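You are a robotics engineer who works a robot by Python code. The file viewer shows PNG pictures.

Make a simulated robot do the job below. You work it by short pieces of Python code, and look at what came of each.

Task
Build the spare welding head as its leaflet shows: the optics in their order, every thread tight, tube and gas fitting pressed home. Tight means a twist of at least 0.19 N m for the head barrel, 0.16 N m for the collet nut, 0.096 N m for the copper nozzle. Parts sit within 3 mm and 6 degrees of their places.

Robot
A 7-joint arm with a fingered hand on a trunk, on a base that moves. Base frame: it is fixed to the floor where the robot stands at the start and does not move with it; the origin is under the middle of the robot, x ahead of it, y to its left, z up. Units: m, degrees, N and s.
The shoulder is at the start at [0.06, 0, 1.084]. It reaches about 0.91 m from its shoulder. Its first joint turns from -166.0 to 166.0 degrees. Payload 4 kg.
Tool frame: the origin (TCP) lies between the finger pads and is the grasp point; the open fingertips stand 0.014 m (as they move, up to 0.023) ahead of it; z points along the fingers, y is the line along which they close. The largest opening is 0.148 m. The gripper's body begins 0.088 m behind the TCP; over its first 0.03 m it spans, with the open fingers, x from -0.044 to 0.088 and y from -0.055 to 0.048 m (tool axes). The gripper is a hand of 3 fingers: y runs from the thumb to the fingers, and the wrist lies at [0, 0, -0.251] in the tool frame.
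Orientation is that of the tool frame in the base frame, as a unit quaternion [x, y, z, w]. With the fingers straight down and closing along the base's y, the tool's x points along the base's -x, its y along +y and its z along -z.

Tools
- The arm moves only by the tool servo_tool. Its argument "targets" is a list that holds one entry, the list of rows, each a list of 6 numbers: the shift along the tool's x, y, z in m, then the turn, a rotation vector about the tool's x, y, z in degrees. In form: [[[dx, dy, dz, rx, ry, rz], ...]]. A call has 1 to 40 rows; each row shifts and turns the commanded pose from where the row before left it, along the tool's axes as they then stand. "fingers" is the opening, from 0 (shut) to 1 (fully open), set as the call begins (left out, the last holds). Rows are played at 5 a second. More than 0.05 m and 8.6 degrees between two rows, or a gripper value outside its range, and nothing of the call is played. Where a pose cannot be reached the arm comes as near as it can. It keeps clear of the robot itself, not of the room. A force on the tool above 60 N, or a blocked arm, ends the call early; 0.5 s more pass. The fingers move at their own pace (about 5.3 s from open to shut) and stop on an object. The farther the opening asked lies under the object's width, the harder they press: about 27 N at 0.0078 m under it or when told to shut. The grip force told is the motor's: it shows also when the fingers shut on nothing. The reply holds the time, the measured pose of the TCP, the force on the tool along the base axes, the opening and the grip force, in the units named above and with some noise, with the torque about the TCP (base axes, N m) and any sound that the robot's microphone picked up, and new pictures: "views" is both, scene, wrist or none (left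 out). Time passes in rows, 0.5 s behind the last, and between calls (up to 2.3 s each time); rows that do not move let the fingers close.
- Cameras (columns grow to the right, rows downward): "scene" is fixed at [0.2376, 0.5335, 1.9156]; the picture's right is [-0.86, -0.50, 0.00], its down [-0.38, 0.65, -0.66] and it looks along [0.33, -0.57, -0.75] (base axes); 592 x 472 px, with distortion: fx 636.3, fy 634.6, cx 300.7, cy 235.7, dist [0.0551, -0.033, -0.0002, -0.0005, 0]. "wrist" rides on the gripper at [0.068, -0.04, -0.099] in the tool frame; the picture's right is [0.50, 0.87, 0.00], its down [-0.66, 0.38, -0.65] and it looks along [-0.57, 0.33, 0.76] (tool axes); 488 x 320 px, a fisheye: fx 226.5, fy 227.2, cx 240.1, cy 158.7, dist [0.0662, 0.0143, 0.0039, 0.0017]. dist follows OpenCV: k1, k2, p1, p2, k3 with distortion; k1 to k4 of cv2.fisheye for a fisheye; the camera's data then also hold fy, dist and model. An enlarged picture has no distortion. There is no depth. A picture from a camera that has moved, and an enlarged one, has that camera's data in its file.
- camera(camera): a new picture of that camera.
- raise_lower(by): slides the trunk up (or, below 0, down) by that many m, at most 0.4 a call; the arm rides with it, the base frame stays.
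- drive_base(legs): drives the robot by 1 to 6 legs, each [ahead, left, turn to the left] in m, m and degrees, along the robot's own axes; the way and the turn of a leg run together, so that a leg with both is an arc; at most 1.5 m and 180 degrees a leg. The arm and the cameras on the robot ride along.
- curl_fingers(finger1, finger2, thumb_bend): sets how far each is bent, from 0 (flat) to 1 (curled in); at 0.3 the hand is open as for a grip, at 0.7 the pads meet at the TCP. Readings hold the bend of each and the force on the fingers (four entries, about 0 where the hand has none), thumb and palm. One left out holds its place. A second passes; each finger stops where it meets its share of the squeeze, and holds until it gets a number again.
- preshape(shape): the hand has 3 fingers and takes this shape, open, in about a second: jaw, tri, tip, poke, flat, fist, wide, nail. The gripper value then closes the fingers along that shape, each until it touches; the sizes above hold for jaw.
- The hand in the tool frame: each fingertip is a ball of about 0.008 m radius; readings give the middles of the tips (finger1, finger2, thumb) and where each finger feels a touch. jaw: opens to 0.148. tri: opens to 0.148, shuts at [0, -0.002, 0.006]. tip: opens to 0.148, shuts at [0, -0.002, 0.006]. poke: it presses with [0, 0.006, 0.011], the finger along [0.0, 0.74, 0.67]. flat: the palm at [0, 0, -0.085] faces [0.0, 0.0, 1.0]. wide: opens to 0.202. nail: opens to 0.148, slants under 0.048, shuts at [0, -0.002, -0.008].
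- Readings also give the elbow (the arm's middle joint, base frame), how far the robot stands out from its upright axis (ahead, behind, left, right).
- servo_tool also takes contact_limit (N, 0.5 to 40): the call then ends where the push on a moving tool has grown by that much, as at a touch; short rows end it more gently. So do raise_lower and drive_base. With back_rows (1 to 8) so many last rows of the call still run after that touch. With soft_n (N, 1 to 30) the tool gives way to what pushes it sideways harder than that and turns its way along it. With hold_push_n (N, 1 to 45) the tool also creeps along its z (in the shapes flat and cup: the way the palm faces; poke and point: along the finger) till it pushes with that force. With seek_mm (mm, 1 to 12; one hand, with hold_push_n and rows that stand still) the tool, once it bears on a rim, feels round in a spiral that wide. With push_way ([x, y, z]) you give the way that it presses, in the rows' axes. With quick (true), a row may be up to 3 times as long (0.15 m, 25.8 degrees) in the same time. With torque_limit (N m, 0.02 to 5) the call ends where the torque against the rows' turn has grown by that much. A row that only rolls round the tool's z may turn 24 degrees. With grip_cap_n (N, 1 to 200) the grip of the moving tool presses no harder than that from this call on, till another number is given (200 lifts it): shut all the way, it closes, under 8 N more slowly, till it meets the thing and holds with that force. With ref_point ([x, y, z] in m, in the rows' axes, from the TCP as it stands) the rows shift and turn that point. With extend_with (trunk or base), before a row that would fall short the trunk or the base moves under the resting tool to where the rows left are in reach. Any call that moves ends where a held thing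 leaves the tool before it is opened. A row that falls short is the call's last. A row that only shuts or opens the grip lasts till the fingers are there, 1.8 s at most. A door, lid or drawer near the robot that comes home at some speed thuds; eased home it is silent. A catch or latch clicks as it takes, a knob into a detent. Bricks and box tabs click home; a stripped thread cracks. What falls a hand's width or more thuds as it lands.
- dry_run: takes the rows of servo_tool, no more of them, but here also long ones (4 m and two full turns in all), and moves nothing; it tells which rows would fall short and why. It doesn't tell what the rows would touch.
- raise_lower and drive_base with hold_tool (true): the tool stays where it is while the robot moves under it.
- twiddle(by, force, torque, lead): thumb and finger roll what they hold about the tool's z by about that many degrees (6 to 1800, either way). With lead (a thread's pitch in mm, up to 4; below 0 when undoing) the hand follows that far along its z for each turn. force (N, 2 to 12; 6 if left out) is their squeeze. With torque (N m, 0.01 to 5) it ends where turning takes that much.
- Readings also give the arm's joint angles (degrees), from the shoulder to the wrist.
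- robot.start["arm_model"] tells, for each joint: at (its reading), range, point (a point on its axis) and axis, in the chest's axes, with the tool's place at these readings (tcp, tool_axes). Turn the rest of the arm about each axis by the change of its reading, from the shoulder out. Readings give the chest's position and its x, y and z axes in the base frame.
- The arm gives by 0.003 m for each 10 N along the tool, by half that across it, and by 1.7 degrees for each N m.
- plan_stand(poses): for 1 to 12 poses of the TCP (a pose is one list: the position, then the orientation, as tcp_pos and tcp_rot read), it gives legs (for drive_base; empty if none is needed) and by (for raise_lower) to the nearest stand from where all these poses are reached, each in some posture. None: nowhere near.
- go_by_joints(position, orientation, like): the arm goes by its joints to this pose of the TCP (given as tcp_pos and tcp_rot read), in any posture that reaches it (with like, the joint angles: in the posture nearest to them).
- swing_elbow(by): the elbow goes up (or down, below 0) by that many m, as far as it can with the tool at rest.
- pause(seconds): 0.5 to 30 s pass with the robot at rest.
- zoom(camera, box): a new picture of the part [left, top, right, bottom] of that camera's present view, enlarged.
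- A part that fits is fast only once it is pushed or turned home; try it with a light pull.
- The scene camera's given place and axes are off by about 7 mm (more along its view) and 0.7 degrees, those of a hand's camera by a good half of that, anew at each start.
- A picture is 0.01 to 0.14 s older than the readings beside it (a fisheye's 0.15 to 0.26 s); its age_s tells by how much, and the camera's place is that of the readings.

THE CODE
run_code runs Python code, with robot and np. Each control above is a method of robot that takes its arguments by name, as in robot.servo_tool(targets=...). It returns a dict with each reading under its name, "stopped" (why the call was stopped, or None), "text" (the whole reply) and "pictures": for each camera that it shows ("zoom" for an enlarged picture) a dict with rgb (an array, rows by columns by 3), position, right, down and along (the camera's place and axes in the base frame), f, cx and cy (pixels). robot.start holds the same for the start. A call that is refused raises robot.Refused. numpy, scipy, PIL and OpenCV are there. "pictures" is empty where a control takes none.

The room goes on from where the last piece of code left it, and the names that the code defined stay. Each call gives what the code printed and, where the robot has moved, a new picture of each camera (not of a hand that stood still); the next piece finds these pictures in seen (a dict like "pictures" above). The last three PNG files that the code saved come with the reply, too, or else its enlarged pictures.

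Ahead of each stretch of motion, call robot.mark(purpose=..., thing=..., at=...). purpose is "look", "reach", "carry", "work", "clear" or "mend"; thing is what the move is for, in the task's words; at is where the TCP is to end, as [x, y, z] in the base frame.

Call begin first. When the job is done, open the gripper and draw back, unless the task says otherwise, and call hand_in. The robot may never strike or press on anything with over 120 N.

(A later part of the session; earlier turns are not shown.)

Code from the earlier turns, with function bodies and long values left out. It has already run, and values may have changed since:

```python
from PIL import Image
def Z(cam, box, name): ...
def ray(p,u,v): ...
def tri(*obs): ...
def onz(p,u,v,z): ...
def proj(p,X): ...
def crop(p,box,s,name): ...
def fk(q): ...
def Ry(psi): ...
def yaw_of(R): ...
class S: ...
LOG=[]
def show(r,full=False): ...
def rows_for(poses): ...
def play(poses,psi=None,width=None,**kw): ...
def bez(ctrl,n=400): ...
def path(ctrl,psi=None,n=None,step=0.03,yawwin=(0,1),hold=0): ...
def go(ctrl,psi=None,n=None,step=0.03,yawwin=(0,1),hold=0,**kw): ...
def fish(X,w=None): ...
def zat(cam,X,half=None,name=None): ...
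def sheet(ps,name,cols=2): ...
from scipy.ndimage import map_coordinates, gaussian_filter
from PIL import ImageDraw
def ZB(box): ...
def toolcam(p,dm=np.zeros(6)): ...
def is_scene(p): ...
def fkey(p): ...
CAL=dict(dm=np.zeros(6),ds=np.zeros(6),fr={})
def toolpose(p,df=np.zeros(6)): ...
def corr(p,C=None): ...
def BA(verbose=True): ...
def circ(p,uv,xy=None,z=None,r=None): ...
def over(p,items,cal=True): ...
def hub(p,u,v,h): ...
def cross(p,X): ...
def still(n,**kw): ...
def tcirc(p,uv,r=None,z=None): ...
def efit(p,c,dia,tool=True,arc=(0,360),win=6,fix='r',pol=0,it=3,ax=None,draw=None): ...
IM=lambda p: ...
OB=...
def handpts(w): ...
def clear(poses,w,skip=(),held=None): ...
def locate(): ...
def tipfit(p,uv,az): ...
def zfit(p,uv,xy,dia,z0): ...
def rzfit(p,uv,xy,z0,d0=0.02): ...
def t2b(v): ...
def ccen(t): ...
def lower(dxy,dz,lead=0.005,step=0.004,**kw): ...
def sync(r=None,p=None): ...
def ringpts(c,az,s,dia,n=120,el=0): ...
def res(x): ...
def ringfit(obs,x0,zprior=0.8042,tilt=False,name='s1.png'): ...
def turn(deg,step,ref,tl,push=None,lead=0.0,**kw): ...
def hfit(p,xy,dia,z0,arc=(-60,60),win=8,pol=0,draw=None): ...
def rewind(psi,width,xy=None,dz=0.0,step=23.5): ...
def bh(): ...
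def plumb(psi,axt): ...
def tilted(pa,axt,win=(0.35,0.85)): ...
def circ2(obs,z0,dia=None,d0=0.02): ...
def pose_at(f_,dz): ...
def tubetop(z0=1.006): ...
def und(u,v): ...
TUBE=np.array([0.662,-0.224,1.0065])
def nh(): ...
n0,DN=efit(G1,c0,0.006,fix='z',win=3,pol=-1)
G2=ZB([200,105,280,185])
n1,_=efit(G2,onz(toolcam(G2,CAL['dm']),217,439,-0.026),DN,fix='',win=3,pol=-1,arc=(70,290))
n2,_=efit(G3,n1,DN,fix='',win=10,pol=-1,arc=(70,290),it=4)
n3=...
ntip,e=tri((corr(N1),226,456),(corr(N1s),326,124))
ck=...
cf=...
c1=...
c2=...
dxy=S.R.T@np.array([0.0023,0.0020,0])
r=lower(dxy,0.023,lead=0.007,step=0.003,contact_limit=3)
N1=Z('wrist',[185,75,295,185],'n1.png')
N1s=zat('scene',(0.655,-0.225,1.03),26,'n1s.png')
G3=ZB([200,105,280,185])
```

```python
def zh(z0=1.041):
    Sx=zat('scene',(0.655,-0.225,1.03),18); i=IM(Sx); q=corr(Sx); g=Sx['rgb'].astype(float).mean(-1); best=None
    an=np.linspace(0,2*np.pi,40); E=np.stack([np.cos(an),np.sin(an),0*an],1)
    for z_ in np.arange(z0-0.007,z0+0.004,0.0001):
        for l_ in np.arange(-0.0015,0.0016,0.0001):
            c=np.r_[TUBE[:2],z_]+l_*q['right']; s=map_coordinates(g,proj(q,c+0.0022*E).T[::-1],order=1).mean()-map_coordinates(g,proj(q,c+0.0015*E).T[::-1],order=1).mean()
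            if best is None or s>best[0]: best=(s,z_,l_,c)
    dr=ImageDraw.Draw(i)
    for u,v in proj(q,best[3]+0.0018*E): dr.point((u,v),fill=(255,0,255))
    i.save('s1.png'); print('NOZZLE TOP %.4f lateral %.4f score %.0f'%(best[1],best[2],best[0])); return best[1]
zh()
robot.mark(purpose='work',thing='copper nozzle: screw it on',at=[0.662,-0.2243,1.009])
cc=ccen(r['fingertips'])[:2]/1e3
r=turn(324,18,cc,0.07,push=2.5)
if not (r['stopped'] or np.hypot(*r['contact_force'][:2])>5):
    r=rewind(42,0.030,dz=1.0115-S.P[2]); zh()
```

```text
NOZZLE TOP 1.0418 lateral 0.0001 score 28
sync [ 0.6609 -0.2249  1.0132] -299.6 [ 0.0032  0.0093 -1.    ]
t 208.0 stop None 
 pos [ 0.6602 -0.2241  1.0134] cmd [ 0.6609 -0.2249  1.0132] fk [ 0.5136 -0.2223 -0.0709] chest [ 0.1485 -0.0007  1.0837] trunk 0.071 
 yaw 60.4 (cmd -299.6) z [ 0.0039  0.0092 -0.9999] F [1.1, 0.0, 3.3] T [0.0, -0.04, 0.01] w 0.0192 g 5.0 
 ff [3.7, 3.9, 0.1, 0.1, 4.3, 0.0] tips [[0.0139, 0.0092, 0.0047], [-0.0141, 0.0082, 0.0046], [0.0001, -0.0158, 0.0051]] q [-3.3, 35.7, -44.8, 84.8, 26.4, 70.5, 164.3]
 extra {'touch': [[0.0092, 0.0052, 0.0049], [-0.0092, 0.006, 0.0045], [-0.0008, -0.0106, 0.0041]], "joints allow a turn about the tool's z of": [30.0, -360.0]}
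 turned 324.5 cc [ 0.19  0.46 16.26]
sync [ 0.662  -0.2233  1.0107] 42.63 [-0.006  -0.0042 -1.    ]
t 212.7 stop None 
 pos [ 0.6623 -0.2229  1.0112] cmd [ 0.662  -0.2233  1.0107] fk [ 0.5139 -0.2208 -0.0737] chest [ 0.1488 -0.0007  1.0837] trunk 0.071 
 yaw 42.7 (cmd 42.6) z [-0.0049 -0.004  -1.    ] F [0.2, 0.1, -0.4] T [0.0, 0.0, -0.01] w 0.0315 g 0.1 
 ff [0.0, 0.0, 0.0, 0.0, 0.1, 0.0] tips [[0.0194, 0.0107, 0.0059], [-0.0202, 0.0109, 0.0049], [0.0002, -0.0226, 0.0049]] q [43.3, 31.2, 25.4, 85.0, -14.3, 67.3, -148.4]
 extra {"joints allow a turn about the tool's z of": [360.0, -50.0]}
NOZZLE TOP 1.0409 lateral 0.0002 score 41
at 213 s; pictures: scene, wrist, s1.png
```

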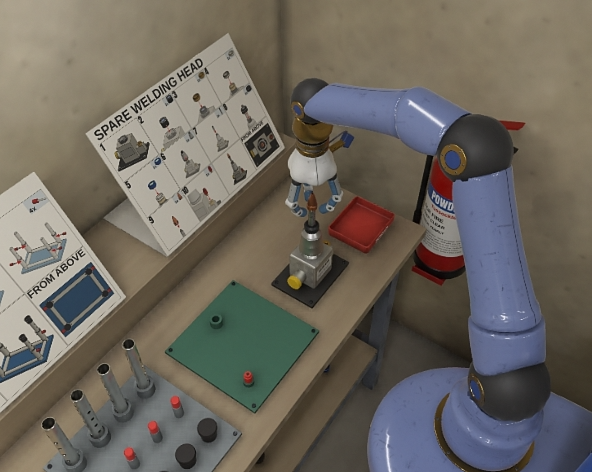

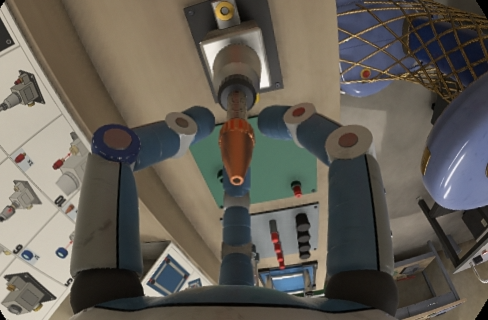

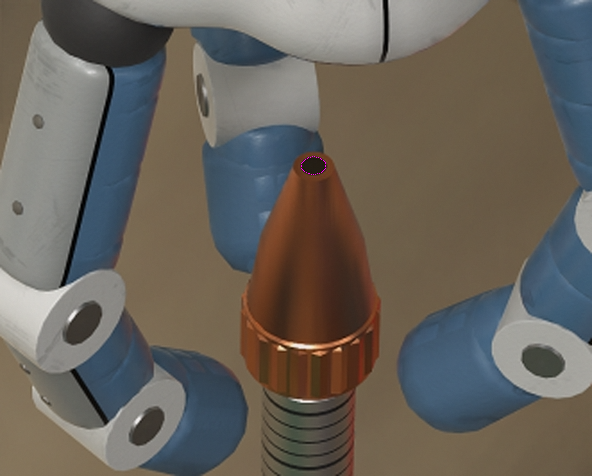

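```python
hprev=1.0409
for k in range(3):
    r=still(1,width=0,grip_cap_n=5); cc=ccen(r['fingertips'])[:2]/1e3; print('cc',cc)
    r=turn(340,18,cc,0.07,lead=0.001)
    if r['stopped'] or np.hypot(*r['contact_force'][:2])>5 or abs(r['wrist_torque'][2])>0.075: break
    r=rewind(42,0.030,dz=1.0115-0.001*k-S.P[2]); h=zh()
    if hprev-h<0.0007: break
    hprev=h
zh()
```

```text
t 214.4 stop None 
 pos [ 0.6626 -0.223   1.0112] cmd [ 0.662  -0.2233  1.0107] fk [ 0.5149 -0.2214 -0.0728] chest [ 0.1486 -0.0006  1.0837] trunk 0.071 
 yaw 42.3 (cmd 42.6) z [-0.0049 -0.004  -1.    ] F [-1.7, 0.7, -0.4] T [0.0, -0.02, 0.0] w 0.0183 g 3.8 
 ff [3.5, 2.6, 0.0, 0.0, 2.1, 0.0] tips [[0.0153, 0.0087, 0.0051], [-0.0129, 0.0085, 0.0053], [-0.0001, -0.0166, 0.0053]] q [43.2, 31.2, 25.3, 84.8, -14.3, 67.3, -148.1]
 extra {'mean force': [-0.3, 0.28, 0.28], 'touch': [[0.0104, 0.0069, 0.0066], [-0.0081, 0.0036, 0.0064], [0.0007, -0.0113, 0.0062]], "joints allow a turn about the tool's z of": [360.0, -50.0]}
cc [ 0.0013 -0.0001]
sync [ 0.6621 -0.2234  1.0099] -297.77 [-0.0008 -0.0031 -1.    ]
t 218.7 stop None 
 pos [ 0.6617 -0.2227  1.0097] cmd [ 0.6621 -0.2234  1.0099] fk [ 0.5142 -0.2209 -0.0739] chest [ 0.1485 -0.0006  1.0837] trunk 0.071 
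 yaw 62.3 (cmd -297.8) z [-0.0007 -0.0027 -1.    ] F [-1.5, -0.4, -0.8] T [-0.03, -0.01, 0.06] w 0.0191 g 5.1 
 ff [4.7, 3.2, 0.1, 0.0, 3.6, 0.0] tips [[0.0141, 0.0084, 0.0056], [-0.0141, 0.0078, 0.0059], [0.0005, -0.0166, 0.0046]] q [-4.3, 36.0, -45.5, 85.3, 26.4, 69.8, 162.7]
 extra {'touch': [[0.0104, 0.0048, 0.006], [-0.0093, 0.0035, 0.0067], [0.0017, -0.0113, 0.0047]], "joints allow a turn about the tool's z of": [30.0, -360.0]}
 turned 340.4 cc [ 0.18 -0.23 16.38]
sync [ 0.6628 -0.2237  1.0116] 42.33 [-0.001  0.001 -1.   ]
t 223.4 stop None 
 pos [ 0.6638 -0.2231  1.0115] cmd [ 0.6628 -0.2237  1.0116] fk [ 0.5148 -0.2218 -0.0717] chest [ 0.1487 -0.0006  1.0837] trunk 0.071 
 yaw 42.3 (cmd 42.3) z [-0.0007  0.0019 -1.    ] F [-0.4, -0.2, 0.8] T [-0.02, 0.01, 0.0] w 0.0281 g 0.1 
 ff [0.1, 0.1, 0.1, 0.0, 0.0, 0.0] tips [[0.0189, 0.0124, 0.0057], [-0.02, 0.0106, 0.0058], [-0.0001, -0.023, 0.0061]] q [42.9, 31.0, 24.5, 84.7, -13.4, 67.3, -148.8]
 extra {"joints allow a turn about the tool's z of": [360.0, -50.0]}
NOZZLE TOP 1.0400 lateral 0.0001 score 42
t 224.6 stop None 
 pos [ 0.662  -0.2244  1.0111] cmd [ 0.6628 -0.2237  1.0116] fk [ 0.5147 -0.2215 -0.0719] chest [ 0.1488 -0.0007  1.0837] trunk 0.071 
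 yaw 42.3 (cmd 42.3) z [-0.0019 -0.0007 -1.    ] F [0.7, -0.7, 0.6] T [0.02, 0.0, -0.01] w 0.0153 g 4.9 
 ff [4.8, 4.7, 0.0, 0.0, 5.4, 0.1] tips [[0.0144, 0.0082, 0.006], [-0.0142, 0.007, 0.0065], [-0.0003, -0.0151, 0.0059]] q [42.9, 30.9, 24.5, 84.9, -13.4, 67.1, -148.7]
 extra {'mean force': [-0.04, -0.46, 0.4], 'touch': [[0.0088, 0.0051, 0.0067], [-0.0093, 0.0051, 0.0062], [0.0005, -0.0099, 0.0054]], "joints allow a turn about the tool's z of": [360.0, -50.0]}
cc [0.0004 0.0008]
sync [ 0.6625 -0.2241  1.0115] -297.84 [-0.0032 -0.0012 -1.    ]
t 229.5 stop None 
 pos [ 0.6623 -0.2242  1.0112] cmd [ 0.6625 -0.2241  1.0115] fk [ 0.5149 -0.2209 -0.0727] chest [ 0.1488 -0.0008  1.0836] trunk 0.071 
 yaw 62.2 (cmd -297.8) z [-0.0034 -0.0021 -1.    ] F [-0.7, 0.2, -2.2] T [0.02, 0.03, 0.02] w 0.0149 g 5.2 
 ff [4.3, 4.4, 0.1, 0.1, 3.5, 0.1] tips [[0.0154, 0.0091, 0.0062], [-0.0142, 0.007, 0.0065], [-0.0003, -0.0156, 0.0064]] q [-4.4, 36.3, -45.9, 84.8, 26.7, 70.4, 162.6]
 extra {'touch': [[0.009, 0.0065, 0.0061], [-0.0085, 0.0055, 0.0063], [-0.0001, -0.0089, 0.0059]], "joints allow a turn about the tool's z of": [30.0, -360.0]}
 turned 340.2 cc [ 1.11  0.84 16.5 ]
sync [ 0.6615 -0.2238  1.0122] 42.12 [-0.0037  0.001  -1.    ]
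t 234.3 stop None 
 pos [ 0.6619 -0.2232  1.0113] cmd [ 0.6615 -0.2238  1.0122] fk [ 0.5136 -0.2215 -0.0716] chest [ 0.1487 -0.0007  1.0837] trunk 0.071 
 yaw 42.2 (cmd 42.1) z [-0.0045  0.0004 -1.    ] F [-0.4, -0.2, -0.2] T [-0.02, 0.02, 0.02] w 0.029 g 0.0 
 ff [0.0, 0.0, 0.0, 0.0, 0.1, 0.0] tips [[0.0199, 0.0121, 0.0059], [-0.0196, 0.0116, 0.0064], [0.0003, -0.0228, 0.0068]] q [42.7, 30.8, 24.1, 84.9, -13.1, 67.3, -148.8]
 extra {"joints allow a turn about the tool's z of": [360.0, -50.0]}
NOZZLE TOP 1.0391 lateral 0.0002 score 39
t 235.5 stop None 
 pos [ 0.6622 -0.2233  1.0109] cmd [ 0.6615 -0.2238  1.0122] fk [ 0.514  -0.2216 -0.0717] chest [ 0.1487 -0.0007  1.0837] trunk 0.071 
 yaw 41.9 (cmd 42.1) z [-0.0037 -0.0014 -1.    ] F [0.3, -1.0, 0.1] T [0.02, -0.03, -0.02] w 0.0172 g 3.3 
 ff [3.2, 3.9, 0.0, 0.0, 4.3, 0.0] tips [[0.0142, 0.0081, 0.0054], [-0.0136, 0.008, 0.0059], [0.0009, -0.017, 0.0052]] q [42.6, 30.8, 24.0, 84.9, -13.1, 67.2, -148.6]
 extra {'mean force': [0.44, -0.23, 0.26], 'touch': [[0.0091, 0.0049, 0.0044], [-0.0084, 0.0049, 0.0058], [-0.0007, -0.011, 0.0056]], "joints allow a turn about the tool's z of": [360.0, -50.0]}
cc [ 0.0003 -0.0006]
sync [ 0.6619 -0.2241  1.0116] -297.49 [ 0.005   0.0018 -1.    ]
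t 240.2 stop stopped in row 19: the torque grew by the amount asked; the commanded pose is now the measured one 
 pos [ 0.6623 -0.2235  1.0109] cmd [ 0.6619 -0.2241  1.0116] fk [ 0.5135 -0.2221 -0.0719] chest [ 0.1486 -0.0006  1.084 ] trunk 0.071 
 yaw 62.5 (cmd -297.5) z [ 0.0062  0.0014 -1.    ] F [-0.9, 0.2, 0.4] T [0.01, -0.01, 0.07] w 0.017 g 3.8 
 ff [3.8, 4.2, 0.0, 0.1, 3.9, 0.0] tips [[0.014, 0.0092, 0.0062], [-0.0127, 0.007, 0.0057], [0.0007, -0.0165, 0.0065]] q [-3.1, 35.2, -43.9, 85.3, 25.5, 69.6, 162.8]
 extra {'touch': [[0.0095, 0.0061, 0.0057], [-0.008, 0.0053, 0.0063], [0.0013, -0.0095, 0.007]], "joints allow a turn about the tool's z of": [30.0, -360.0], 'stopped in row 19': 'the torque grew by the amount asked; the commanded pose is now the measured one'}
 turned 339.6 cc [ 1.36 -0.55 15.96]
NOZZLE TOP 1.0389 lateral 0.0002 score 48
at 240 s; pictures: scene, wrist, s1.png
```

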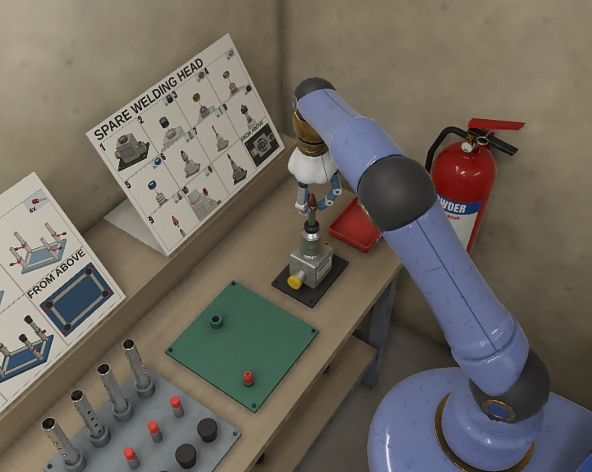

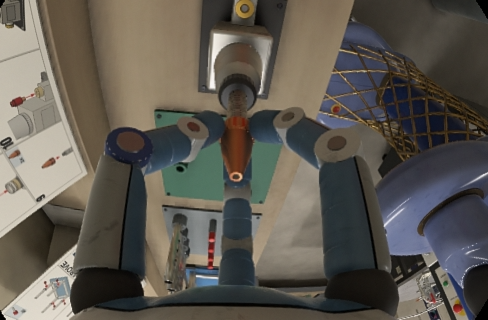

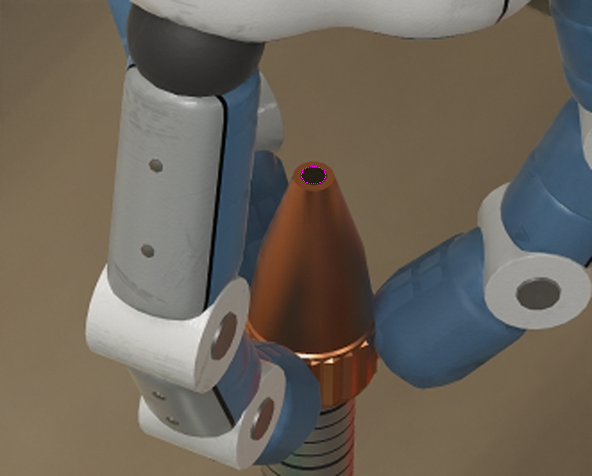

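```python
robot.mark(purpose='work',thing='copper nozzle: tighten',at=[float(x) for x in S.P])
Sa=zat('scene',(0.655,-0.225,1.018),12)
r=still(1,width=0,grip_cap_n=17); cc=ccen(r['fingertips'])[:2]/1e3
r=turn(8,1,cc,0.09)
Sb=zat('scene',(0.655,-0.225,1.018),12); sheet([Sa,Sb],'k.png')
```

```text
t 240.7 stop None 
 pos [ 0.6615 -0.2248  1.0105] cmd [ 0.6619 -0.2241  1.0116] fk [ 0.5142 -0.2217 -0.0721] chest [ 0.1488 -0.0007  1.0839] trunk 0.071 
 yaw 62.5 (cmd -297.5) z [ 0.0062  0.0014 -1.    ] F [0.7, -0.3, 0.7] T [0.0, 0.01, 0.07] w 0.017 g 17.3 
 ff [13.4, 13.5, 0.0, 0.0, 14.2, 0.1] tips [[0.0132, 0.0087, 0.0052], [-0.0127, 0.007, 0.0057], [0.0002, -0.0149, 0.0049]] q [-3.1, 35.2, -43.8, 85.3, 25.5, 69.5, 162.7]
 extra {'mean force': [0.24, -0.21, 0.55], 'touch': [[0.0094, 0.0058, 0.0051], [-0.0101, 0.0053, 0.006], [-0.0001, -0.0103, 0.0059]], "joints allow a turn about the tool's z of": [30.0, -360.0]}
sync [ 0.662  -0.2254  1.0112] -305.12 [ 0.0021  0.0025 -1.    ]
t 242.6 stop None 
 pos [ 0.6616 -0.2251  1.0105] cmd [ 0.662  -0.2254  1.0112] fk [ 0.5139 -0.2225 -0.0722] chest [ 0.1489 -0.0007  1.0839] trunk 0.071 
 yaw 54.9 (cmd -305.1) z [ 0.0009  0.0027 -1.    ] F [1.8, -1.1, 0.1] T [0.02, -0.01, 0.04] w 0.0173 g 16.8 
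 ff [14.8, 15.7, 0.1, 0.0, 15.6, 0.0] tips [[0.0132, 0.0087, 0.0052], [-0.0127, 0.007, 0.0057], [0.0002, -0.0149, 0.0049]] q [-3.9, 35.9, -45.5, 85.1, 26.7, 70.1, 169.6]
 extra {'touch': [[0.0094, 0.0067, 0.0052], [-0.0098, 0.0048, 0.0063], [0.0001, -0.0105, 0.0047]], "joints allow a turn about the tool's z of": [20.0, -360.0]}
 turned 7.6 cc [ 0.75  0.18 15.09]
at 243 s; pictures: scene, wrist, k.png
```

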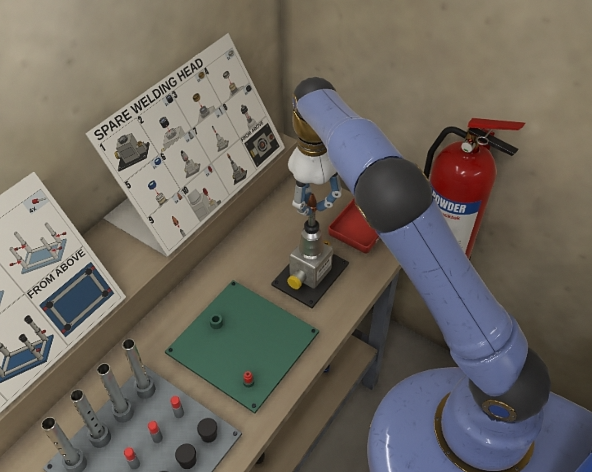

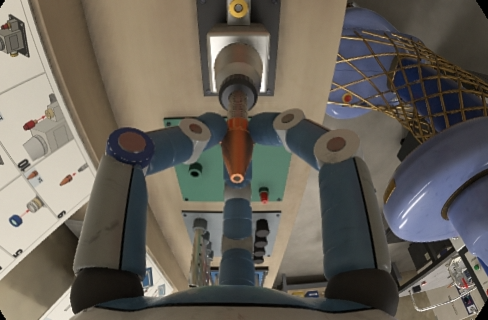

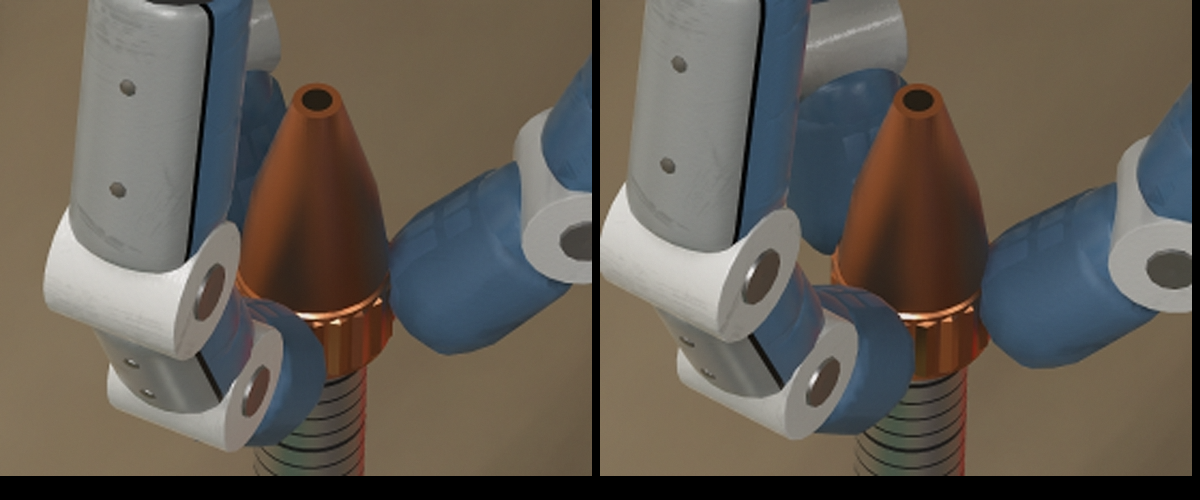

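```python
print([(l[2]['t'],l[2].get('heard')) for l in LOG if l[2].get('heard')])
box=(220,280,420,476)
ia,ib=crop(Sa,box,4,None),crop(Sb,box,4,None)
df=np.clip(128+3*(np.asarray(ib).astype(float)-np.asarray(ia)),0,255).astype(np.uint8)
sheet([ia,ib,Image.fromarray(df)],'k.png',3)
Wt=Z('wrist',[218,80,258,120],'wt.png'); St=zat('scene',(0.655,-0.225,0.985),14,'st.png')
```

```text
[(133.1, 'snap')]
wt.png (488, 488, 3) {'position': array([ 0.6557, -0.3048,  1.1104]), 'right': array([-0.996 ,  0.0895, -0.0017]), 'down': array([0.0665, 0.7523, 0.6555]), 'along': array([ 0.06  ,  0.6527, -0.7552]), 'f': 1820.5, 'cx': 261.2, 'cy': 726.5, 'age_s': 0.17}
at 243 s; pictures: wt.png, st.png
```

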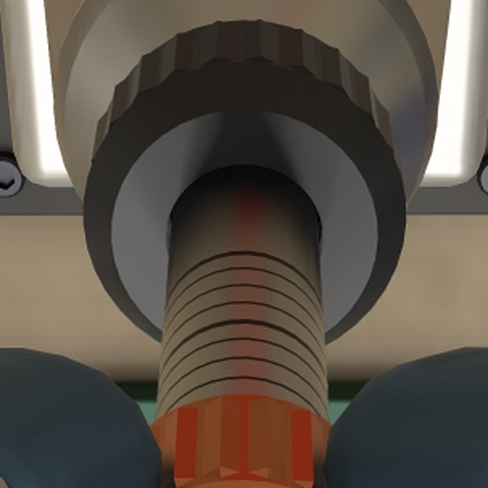

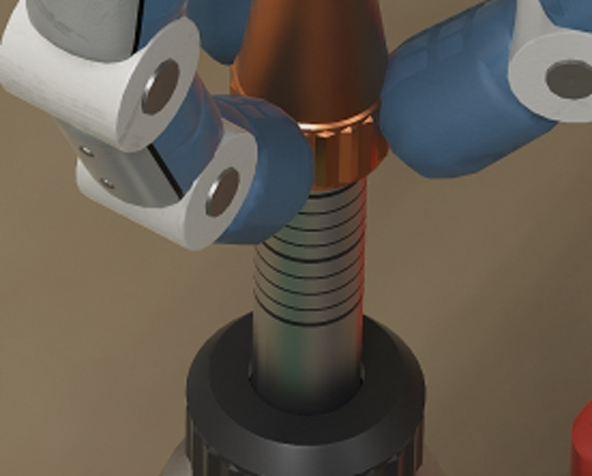

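View /workdir/runs/start0/k.png

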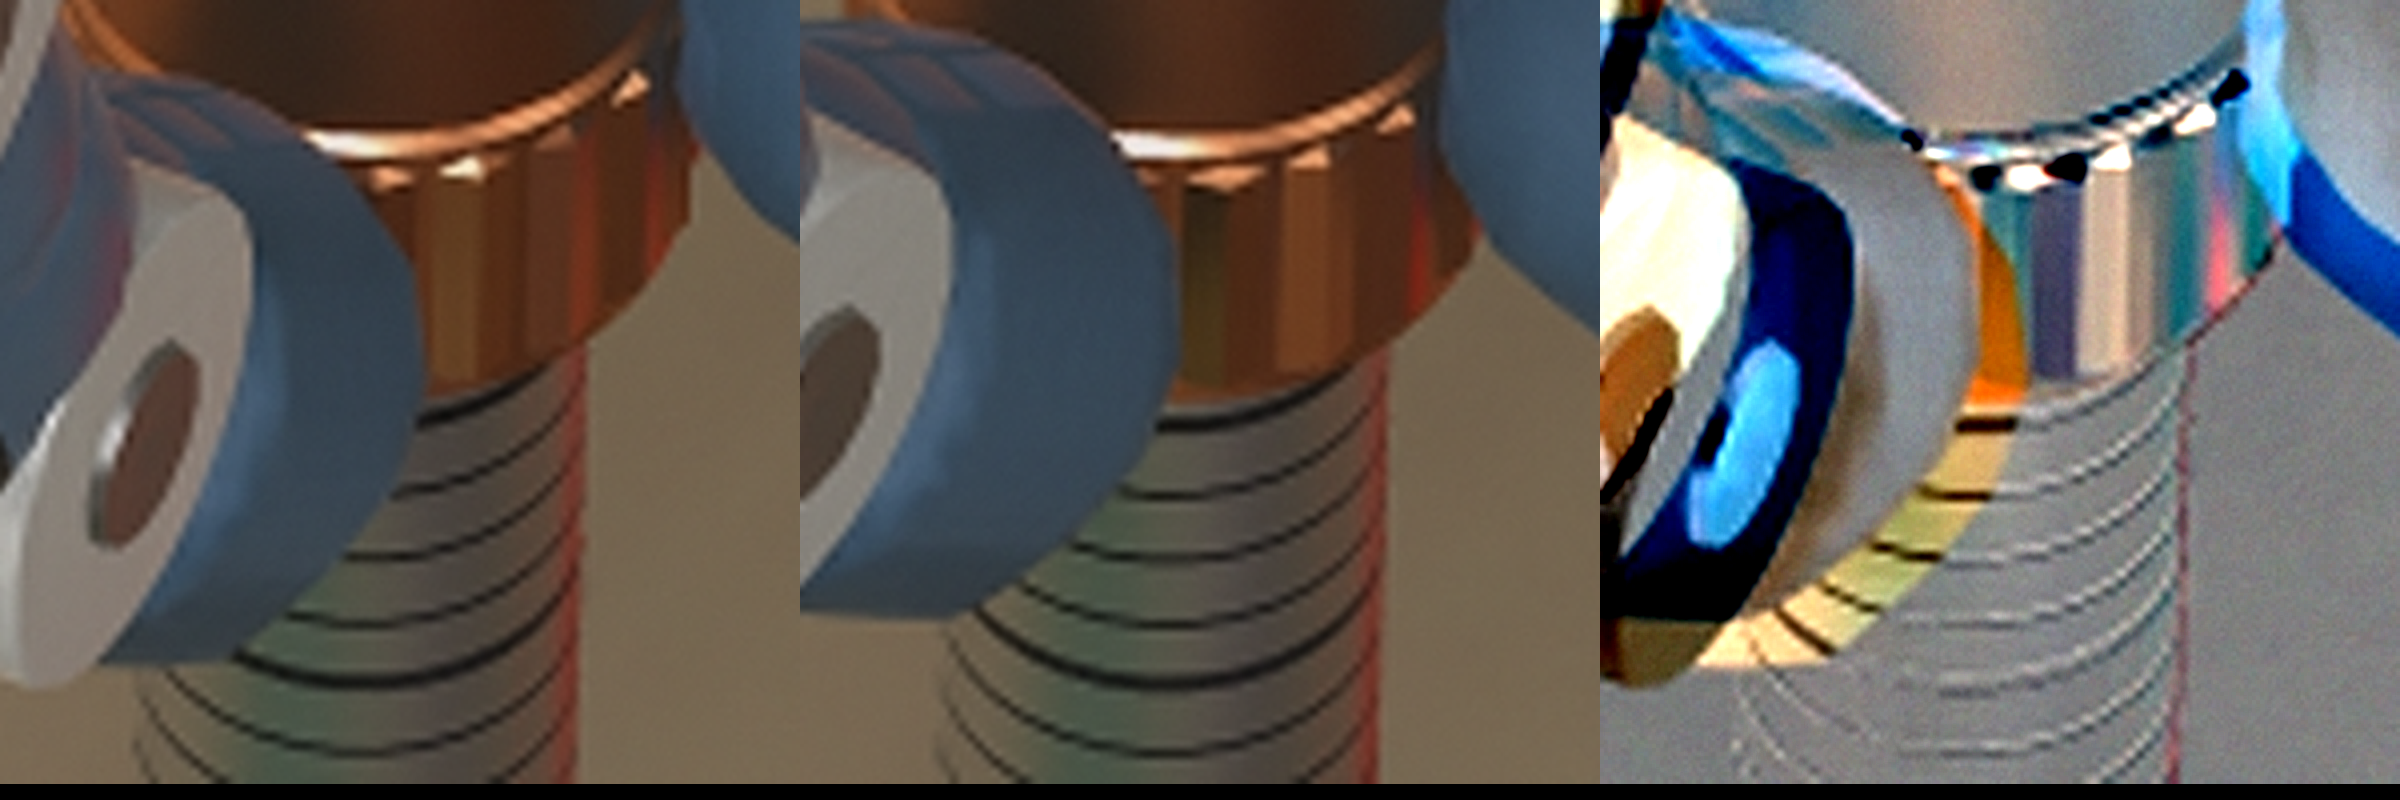

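```python
def facets(p,zs,arc,Ns=range(12,50,2),xy=(0.6616,-0.2237),verbose=True):
    q=corr(p); g=np.log(p['rgb'].astype(float).mean(-1)+8); a0=np.arctan2(q['position'][1]-xy[1],q['position'][0]-xy[0])
    an=a0+np.radians(np.arange(arc[0],arc[1],0.5)); R=[]
    for z_ in zs:
        dz=np.arange(-0.0011,0.00111,0.00002); cen=np.zeros(len(an))
        for it,wd in enumerate((0.0011,0.0008,0.0007)):
            Z_=z_+cen[:,None]+dz[None]*wd/0.0011
            X=np.stack([np.broadcast_to(xy[0]+0.007*np.cos(an)[:,None],Z_.shape),np.broadcast_to(xy[1]+0.007*np.sin(an)[:,None],Z_.shape),Z_],-1); U=proj(q,X)
            I=map_coordinates(g,[U[...,1],U[...,0]],order=3); W=np.clip(np.percentile(I,75,axis=1)[:,None]-I,0,None)**2; m=(W*(Z_-z_)).sum(1)/W.sum(1)
            cen=np.polyval(np.polyfit(an-a0,m,2 if it<2 else 4),an-a0)
        R.append(m-cen)
    R=np.mean(R,0)*1e3; out={}
    for N in Ns:
        c=2*np.mean(R*np.exp(-1j*N*an)); out[N]=(round(abs(c),4),round(float(np.degrees(-np.angle(c))/N)%(360/N),2))
    if verbose: print({k:(float(v[0]),v[1]) for k,v in out.items()})
    return out
zs=0.9707+0.0025*np.arange(11)
facets(Sa,zs[5:8],(-22,55)); facets(Sb,zs[5:8],(-22,55)); facets(St,zs[0:7],(-55,55)); facets(Wt,zs[0:8],(-55,55));
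```

```text
{12: (0.027, 26.44), 14: (0.0233, 13.48), 16: (0.0219, 2.21), 18: (0.0246, 13.95), 20: (0.0213, 5.31), 22: (0.0192, 14.01), 24: (0.0183, 6.33), 26: (0.0184, 13.59), 28: (0.0161, 7.33), 30: (0.0121, 0.61), 32: (0.0235, 6.95), 34: (0.023, 2.9), 36: (0.0114, 8.56), 38: (0.012, 3.44), 40: (0.0072, 8.77), 42: (0.0074, 2.9), 44: (0.0115, 7.92), 46: (0.0076, 4.41), 48: (0.0057, 0.75)}
{12: (0.0053, 4.01), 14: (0.0036, 18.23), 16: (0.0046, 7.08), 18: (0.0031, 19.62), 20: (0.0013, 8.97), 22: (0.0006, 2.12), 24: (0.0027, 5.22), 26: (0.0038, 1.83), 28: (0.0039, 1.95), 30: (0.0115, 11.93), 32: (0.0142, 8.6), 34: (0.0081, 5.68), 36: (0.0018, 6.25), 38: (0.0047, 4.58), 40: (0.0006, 2.16), 42: (0.0046, 4.2), 44: (0.0046, 1.78), 46: (0.0017, 6.14), 48: (0.0026, 2.76)}
{12: (0.0055, 19.72), 14: (0.0041, 1.3), 16: (0.0073, 10.89), 18: (0.0029, 18.02), 20: (0.0075, 4.2), 22: (0.0059, 10.91), 24: (0.0069, 0.93), 26: (0.007, 5.46), 28: (0.0071, 11.25), 30: (0.0127, 1.11), 32: (0.0216, 7.54), 34: (0.007, 2.2), 36: (0.0061, 4.32), 38: (0.0064, 7.24), 40: (0.007, 2.25), 42: (0.0064, 4.41), 44: (0.0074, 0.4), 46: (0.0024, 1.98), 48: (0.0055, 5.35)}
{12: (0.0475, 3.13), 14: (0.0079, 13.61), 16: (0.0288, 10.83), 18: (0.0196, 15.3), 20: (0.0177, 1.61), 22: (0.0098, 1.45), 24: (0.0148, 9.33), 26: (0.0088, 4.78), 28: (0.0112, 3.42), 30: (0.0267, 9.81), 32: (0.0139, 3.13), 34: (0.0075, 5.68), 36: (0.0043, 2.07), 38: (0.0122, 8.32), 40: (0.0059, 3.79), 42: (0.011, 2.19), 44: (0.0179, 5.69), 46: (0.0092, 0.84), 48: (0.0086, 1.41)}
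at 243 s; pictures: none, as the robot has not moved
```

```python
for nm,p,idx,arc in [('before nozzle',N1s,range(0,9),(-55,55)),('Sa',Sa,range(4,7),(-8,58)),('Sb',Sb,range(4,7),(-8,58)),('St',St,range(0,6),(-50,55))]:
    print(nm,facets(p,zs[list(idx)],arc,Ns=[28,32,36],verbose=False),[facets(p,zs[[j]],arc,Ns=[32],verbose=False)[32][1] for j in idx])
for half,zc in ((26,1.03),(20,0.99),(34,1.0)):
    p=zat('scene',(0.655,-0.225,zc),half); print('now',half,facets(p,zs[0:6],(-50,55),Ns=[28,32,36],verbose=False),[facets(p,zs[[j]],(-50,55),Ns=[32],verbose=False)[32][1] for j in range(6)])
Sn=zat('scene',(0.655,-0.225,1.03),26)
sheet([crop(N1s,(240,160,380,476),3,None),crop(Sn,(240,160,380,476),3,None)],'k2.png')
```

```text
before nozzle {28: (np.float64(0.0025), 10.84), 32: (np.float64(0.0101), 2.1), 36: (np.float64(0.0059), 2.88)} [0.79, 1.31, 5.7, 1.85, 1.12, 2.45, 1.33, 3.46, 3.03]
Sa {28: (np.float64(0.0105), 0.96), 32: (np.float64(0.0232), 6.47), 36: (np.float64(0.0132), 1.55)} [6.43, 5.75, 6.93]
Sb {28: (np.float64(0.0098), 3.52), 32: (np.float64(0.0213), 8.87), 36: (np.float64(0.0136), 3.98)} [8.75, 8.56, 9.14]
St {28: (np.float64(0.0011), 3.54), 32: (np.float64(0.0171), 7.63), 36: (np.float64(0.0036), 5.26)} [7.5, 0.76, 7.34, 7.34, 8.23, 8.03]
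now 26 {28: (np.float64(0.003), 4.77), 32: (np.float64(0.015), 7.92), 36: (np.float64(0.0003), 9.77)} [7.2, 10.64, 7.72, 7.72, 10.75, 7.48]
now 20 {28: (np.float64(0.0009), 9.09), 32: (np.float64(0.0129), 7.12), 36: (np.float64(0.007), 4.28)} [6.72, 6.96, 0.61, 0.71, 7.05, 7.51]
now 34 {28: (np.float64(0.0036), 9.14), 32: (np.float64(0.0111), 7.48), 36: (np.float64(0.0044), 3.39)} [7.25, 1.11, 2.18, 7.97, 7.6, 7.42]
at 243 s; pictures: k2.png
```

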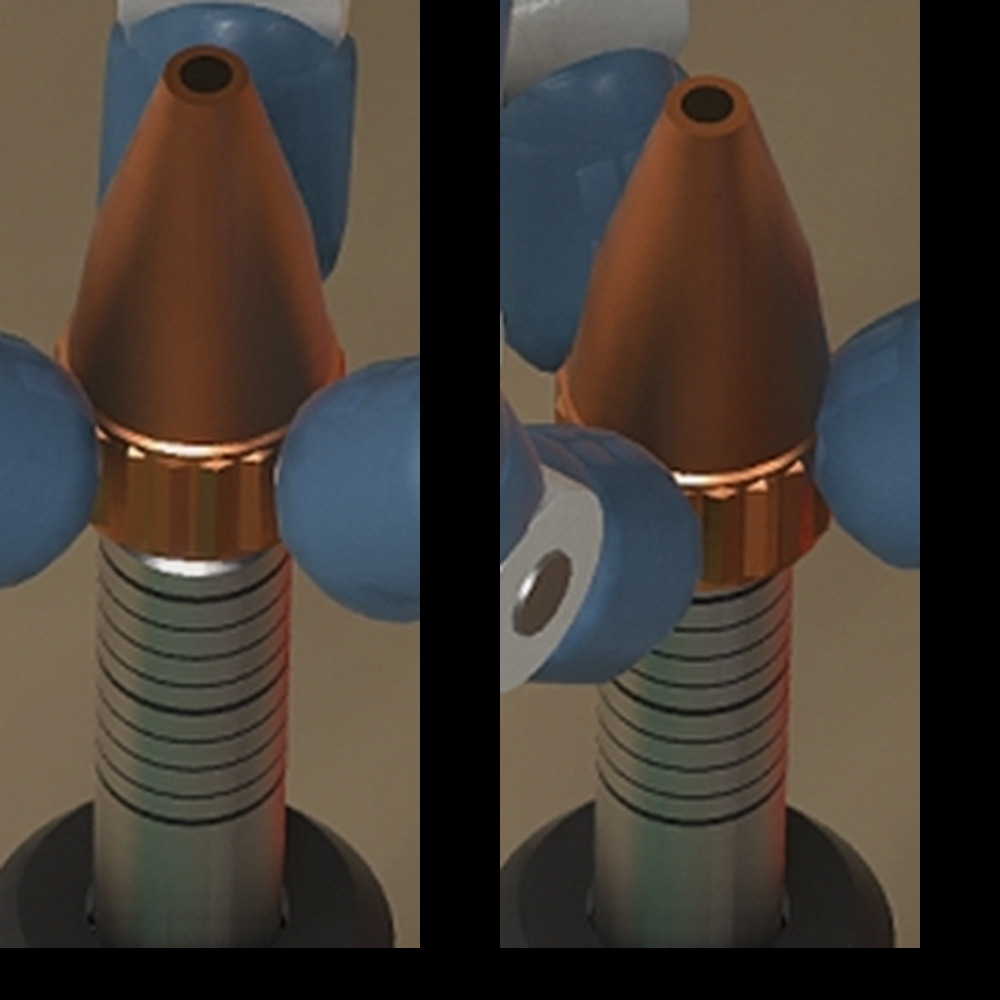

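```python
def phase():
    p=zat('scene',(0.655,-0.225,0.985),14); o=facets(p,zs[0:6],(-45,55),Ns=[32],verbose=False)[32]; print('TUBE PHASE',o); return p
pA=phase()
r=still(3,width=0,grip_cap_n=24,hold_push_n=20); cc=ccen(r['fingertips'])[:2]/1e3
pB=phase()
r=turn(6,1,cc,0.11,push=20)
pC=phase(); zh(); sheet([pA,pB,pC],'k3.png',3)
```

```text
TUBE PHASE (np.float64(0.0173), 7.64)
t 243.5 stop None 
 pos [ 0.6616 -0.226   1.0083] cmd [ 0.662  -0.2254  1.0112] fk [ 0.5145 -0.2232 -0.0754] chest [0.1484 0.0005 1.0851] trunk 0.071 
 yaw 54.8 (cmd -305.1) z [ 0.0062  0.001  -1.    ] F [2.5, 1.5, 18.0] T [0.02, -0.01, 0.01] w 0.0182 g 24.2 
 ff [24.2, 25.8, 0.1, 0.0, 26.1, 0.1] tips [[0.0125, 0.009, 0.0043], [-0.0118, 0.0083, 0.0046], [0.0, -0.0141, 0.0048]] q [-3.8, 36.1, -45.4, 85.4, 27.0, 69.5, 169.4]
 extra {'mean force': [2.52, 0.76, 12.47], 'touch': [[0.0088, 0.006, 0.0038], [-0.008, 0.0059, 0.0054], [0.0, -0.0106, 0.0055]], "joints allow a turn about the tool's z of": [20.0, -360.0]}
TUBE PHASE (np.float64(0.0153), 6.5)
sync [ 0.6622 -0.2248  1.0085] -311.33 [ 0.0126  0.0035 -0.9999]
t 245.1 stop None 
 pos [ 0.6618 -0.2247  1.0089] cmd [ 0.6622 -0.2248  1.0085] fk [ 0.5148 -0.2229 -0.0764] chest [0.1483 0.0005 1.085 ] trunk 0.071 
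 yaw 48.7 (cmd -311.3) z [ 0.0136  0.0039 -0.9999] F [0.7, 2.5, 20.0] T [0.04, 0.02, 0.07] w 0.0189 g 23.9 
 ff [26.0, 25.6, 0.0, 0.0, 26.8, 0.0] tips [[0.0144, 0.0072, 0.0039], [-0.0107, 0.0088, 0.0048], [-0.0002, -0.0154, 0.0045]] q [-5.8, 37.3, -48.9, 85.7, 29.7, 70.0, 173.7]
 extra {'touch': [[0.0096, 0.0048, 0.0049], [-0.0081, 0.0053, 0.0039], [0.002, -0.0103, 0.0054]], "joints allow a turn about the tool's z of": [20.0, -360.0]}
 turned 6.2 cc [ 1.32 -0.36 15.11]
TUBE PHASE (np.float64(0.0167), 4.87)
NOZZLE TOP 1.0389 lateral 0.0004 score 44
at 245 s; pictures: scene, wrist, s1.png, k3.png
```

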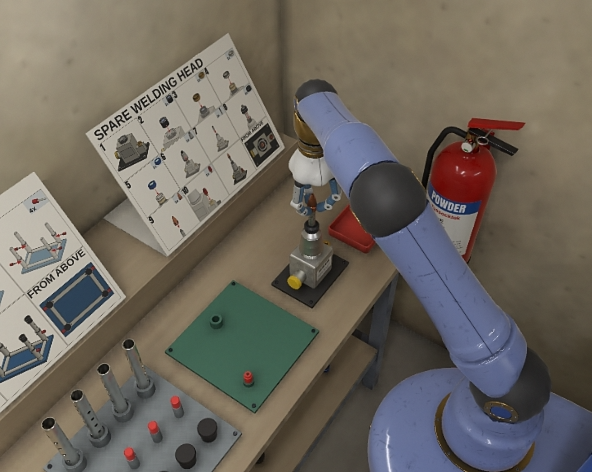

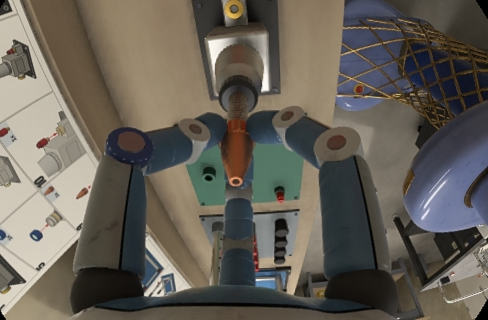

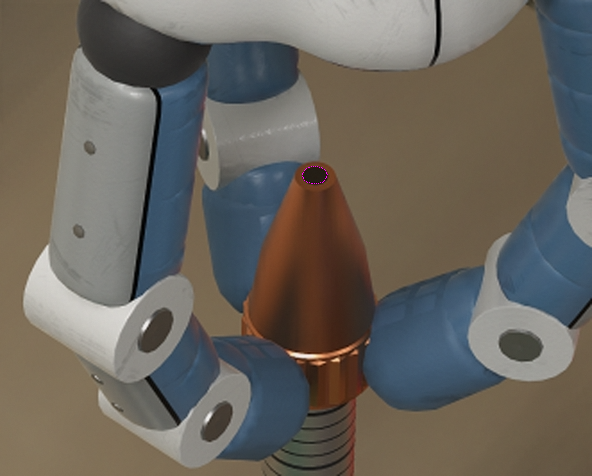

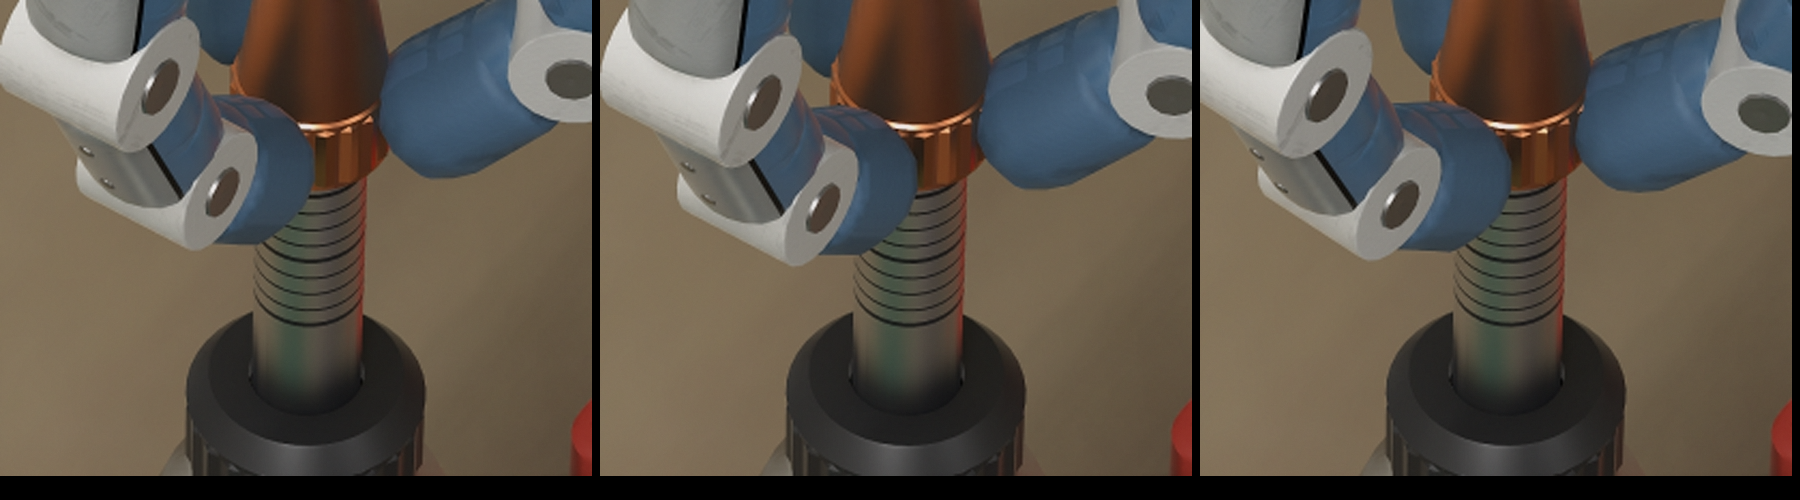

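```python
r=turn(7,1,cc,0.09,push=20)
pD=phase(); sheet([crop(p,(220,80,420,340),3,None) for p in (pB,pC,pD)],'k3.png',3); print(r['text'])
```

```text
sync [ 0.6626 -0.2246  1.0083] -318.12 [ 0.0102  0.0018 -0.9999]
t 246.8 stop None 
 pos [ 0.6622 -0.2247  1.0088] cmd [ 0.6626 -0.2246  1.0083] fk [ 0.5151 -0.2224 -0.0765] chest [0.1484 0.0007 1.085 ] trunk 0.071 
 yaw 41.8 (cmd -318.1) z [ 0.0101  0.0017 -0.9999] F [2.3, 3.3, 20.2] T [0.01, 0.01, 0.08] w 0.0191 g 24.3 
 ff [26.4, 24.9, 0.1, 0.1, 27.2, 0.1] tips [[0.0149, 0.0066, 0.0036], [-0.0099, 0.0103, 0.004], [0.0003, -0.0138, 0.0059]] q [-12.5, 43.7, -62.5, 85.6, 40.0, 74.6, 173.8]
 extra {'touch': [[0.0099, 0.0056, 0.004], [-0.0068, 0.0062, 0.0046], [0.0009, -0.0098, 0.0044]], "joints allow a turn about the tool's z of": [10.0, -360.0]}
 turned 6.8 cc [ 1.37  0.86 14.7 ]
TUBE PHASE (np.float64(0.0133), 2.74)
t: 246.8
tcp_pos: [0.6622, -0.2247, 1.0088]
tcp_rot: [-0.357, 0.934, -0.001, 0.005]
contact_force: [2.3, 3.3, 20.2]
wrist_torque: [0.01, 0.01, 0.08]
gripper_width: 0.0191
grip_force: 24.3
shape: tip
bend: [0.67, 0.68, 0.65]
finger forces: [26.4, 24.9, 0.1, 0.1, 27.2, 0.1]
fingertips: [[0.0149, 0.0066, 0.0036], [-0.0099, 0.0103, 0.004], [0.0003, -0.0138, 0.0059]]
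touch: [[0.0099, 0.0056, 0.004], [-0.0068, 0.0062, 0.0046], [0.0009, -0.0098, 0.0044]]
joint angles: [-12.5, 43.7, -62.5, 85.6, 40.0, 74.6, 173.8]
elbow: [0.4546, 0.0181, 1.3176]
joints allow a turn about the tool's z of: [10.0, -360.0]
trunk travel left (down, up): [-0.519, 0.071]
robot x, y, heading: [0.1482, 0.0005, -0.3]
stands out: [0.565, 0.286, 0.323, 0.327]
chest position: [0.1484, 0.0007, 1.085]
chest axes: [[1.0, -0.004, 0.0006], [0.004, 1.0, -0.0009], [-0.0006, 0.0009, 1.0]]
at 247 s; pictures: scene, wrist, k3.png
```

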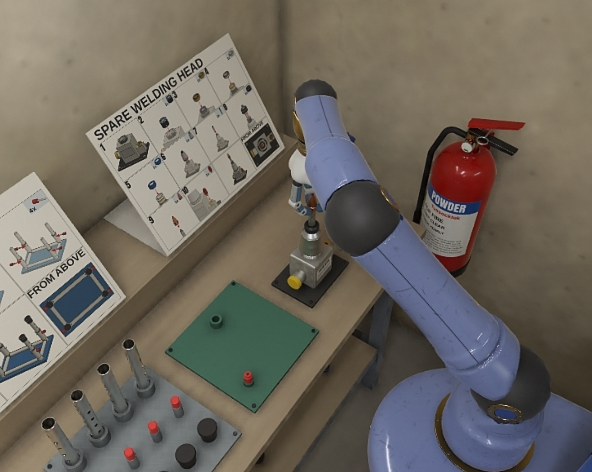

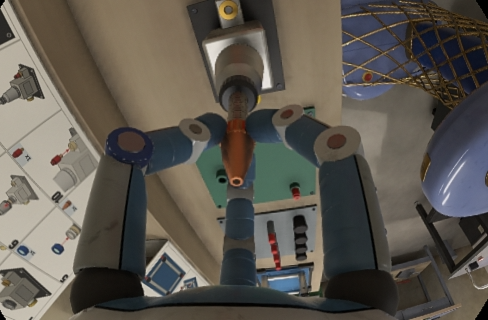

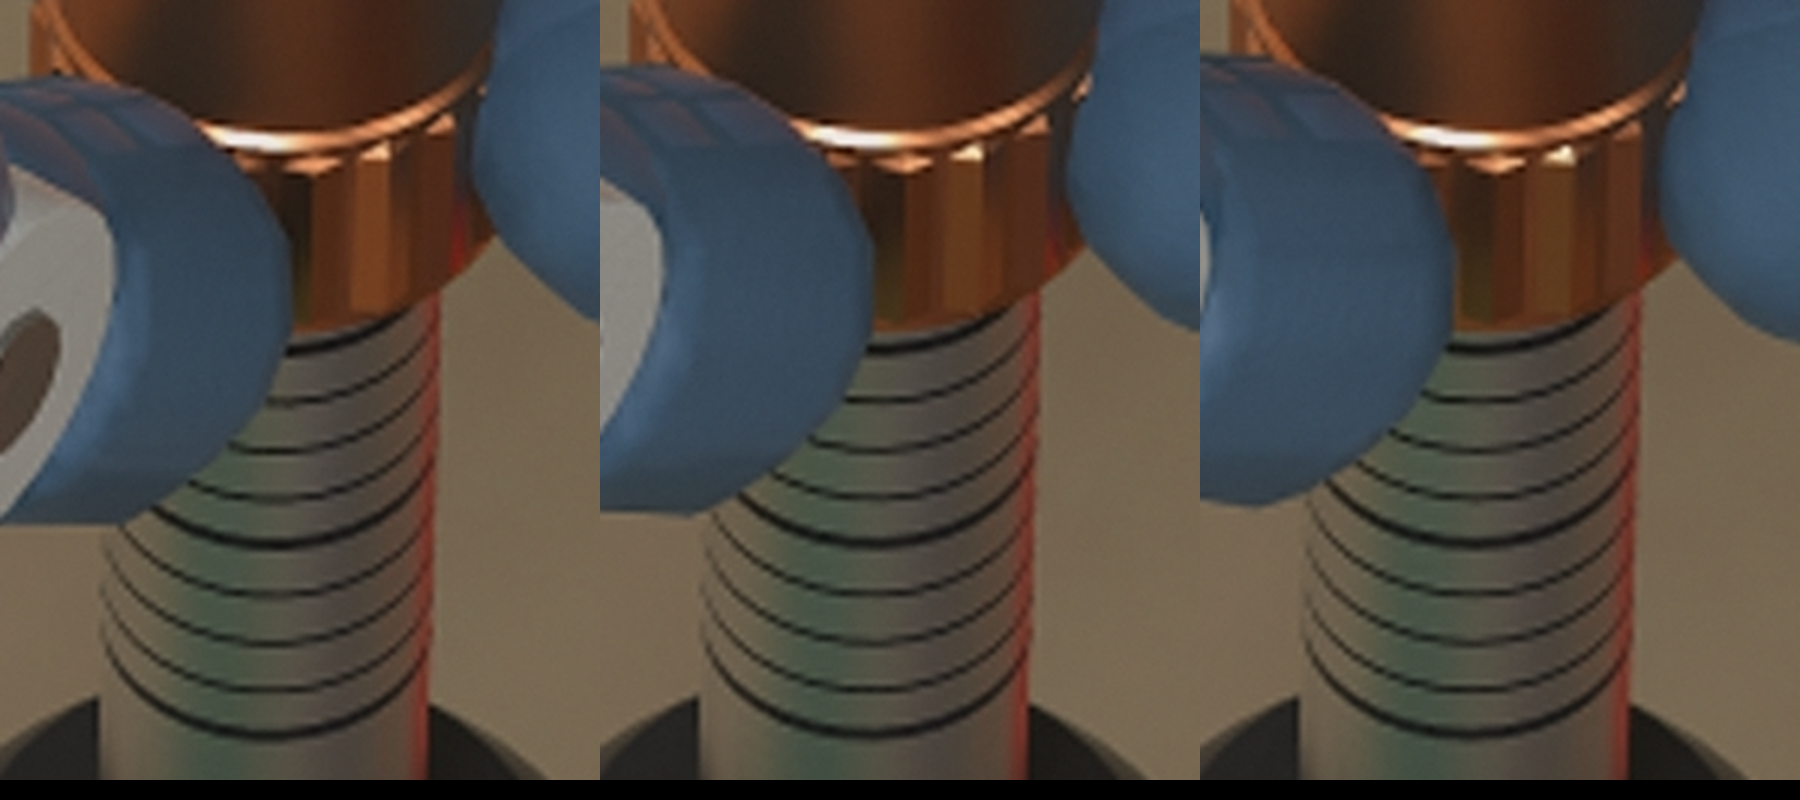

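```python
r=play([(S.P+[0,0,0.003],S.R),(S.P+[0,0,0.007],S.R)]); sync()
robot.mark(purpose='work',thing='copper nozzle: tighten',at=[0.662,-0.2243,1.012])
r=rewind(30,0.030,dz=1.0125-S.P[2])
pA=phase(); zh()
```

```text
t 247.4 stop None 
 pos [ 0.6627 -0.2241  1.0089] cmd [ 0.6626 -0.2246  1.0153] fk [ 0.5146 -0.2216 -0.0747] chest [0.15   0.0006 1.0836] trunk 0.071 
 yaw 41.8 (cmd -318.1) z [ 0.0101  0.0017 -0.9999] F [2.5, 1.9, 5.8] T [-0.01, -0.02, 0.05] w 0.0191 g 24.7 
 ff [24.0, 22.8, 0.0, 0.0, 25.4, 0.0] tips [[0.0149, 0.0066, 0.0036], [-0.0103, 0.0093, 0.0044], [0.0, -0.0156, 0.0048]] q [-13.9, 45.4, -65.8, 85.5, 42.4, 76.3, 172.4]
 extra {'touch': [[0.01, 0.0054, 0.0044], [-0.0067, 0.0059, 0.0037], [0.0009, -0.01, 0.0048]], "joints allow a turn about the tool's z of": [10.0, -360.0]}
sync [ 0.6626 -0.224   1.0093] -318.2 [ 0.0084  0.0029 -1.    ]
sync [ 0.661  -0.2252  1.0106] 29.7 [-0.0066 -0.0027 -1.    ]
t 252.4 stop None 
 pos [ 0.6603 -0.2259  1.0097] cmd [ 0.661  -0.2252  1.0106] fk [ 0.5135 -0.2219 -0.0733] chest [0.1491 0.     1.0832] trunk 0.071 
 yaw 29.7 (cmd 29.7) z [-0.0077 -0.002  -1.    ] F [-0.1, -0.3, 0.5] T [-0.01, 0.0, -0.03] w 0.031 g 0.1 
 ff [0.0, 0.0, 0.0, 0.1, 0.0, 0.0] tips [[0.0189, 0.0106, 0.0048], [-0.02, 0.0112, 0.0068], [-0.0002, -0.0227, 0.0043]] q [31.0, 29.3, 7.2, 85.0, -4.1, 66.2, -143.0]
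 extra {"joints allow a turn about the tool's z of": [360.0, -60.0]}
TUBE PHASE (np.float64(0.0145), 10.31)
NOZZLE TOP 1.0389 lateral 0.0001 score 28
at 252 s; pictures: scene, wrist, s1.png
```

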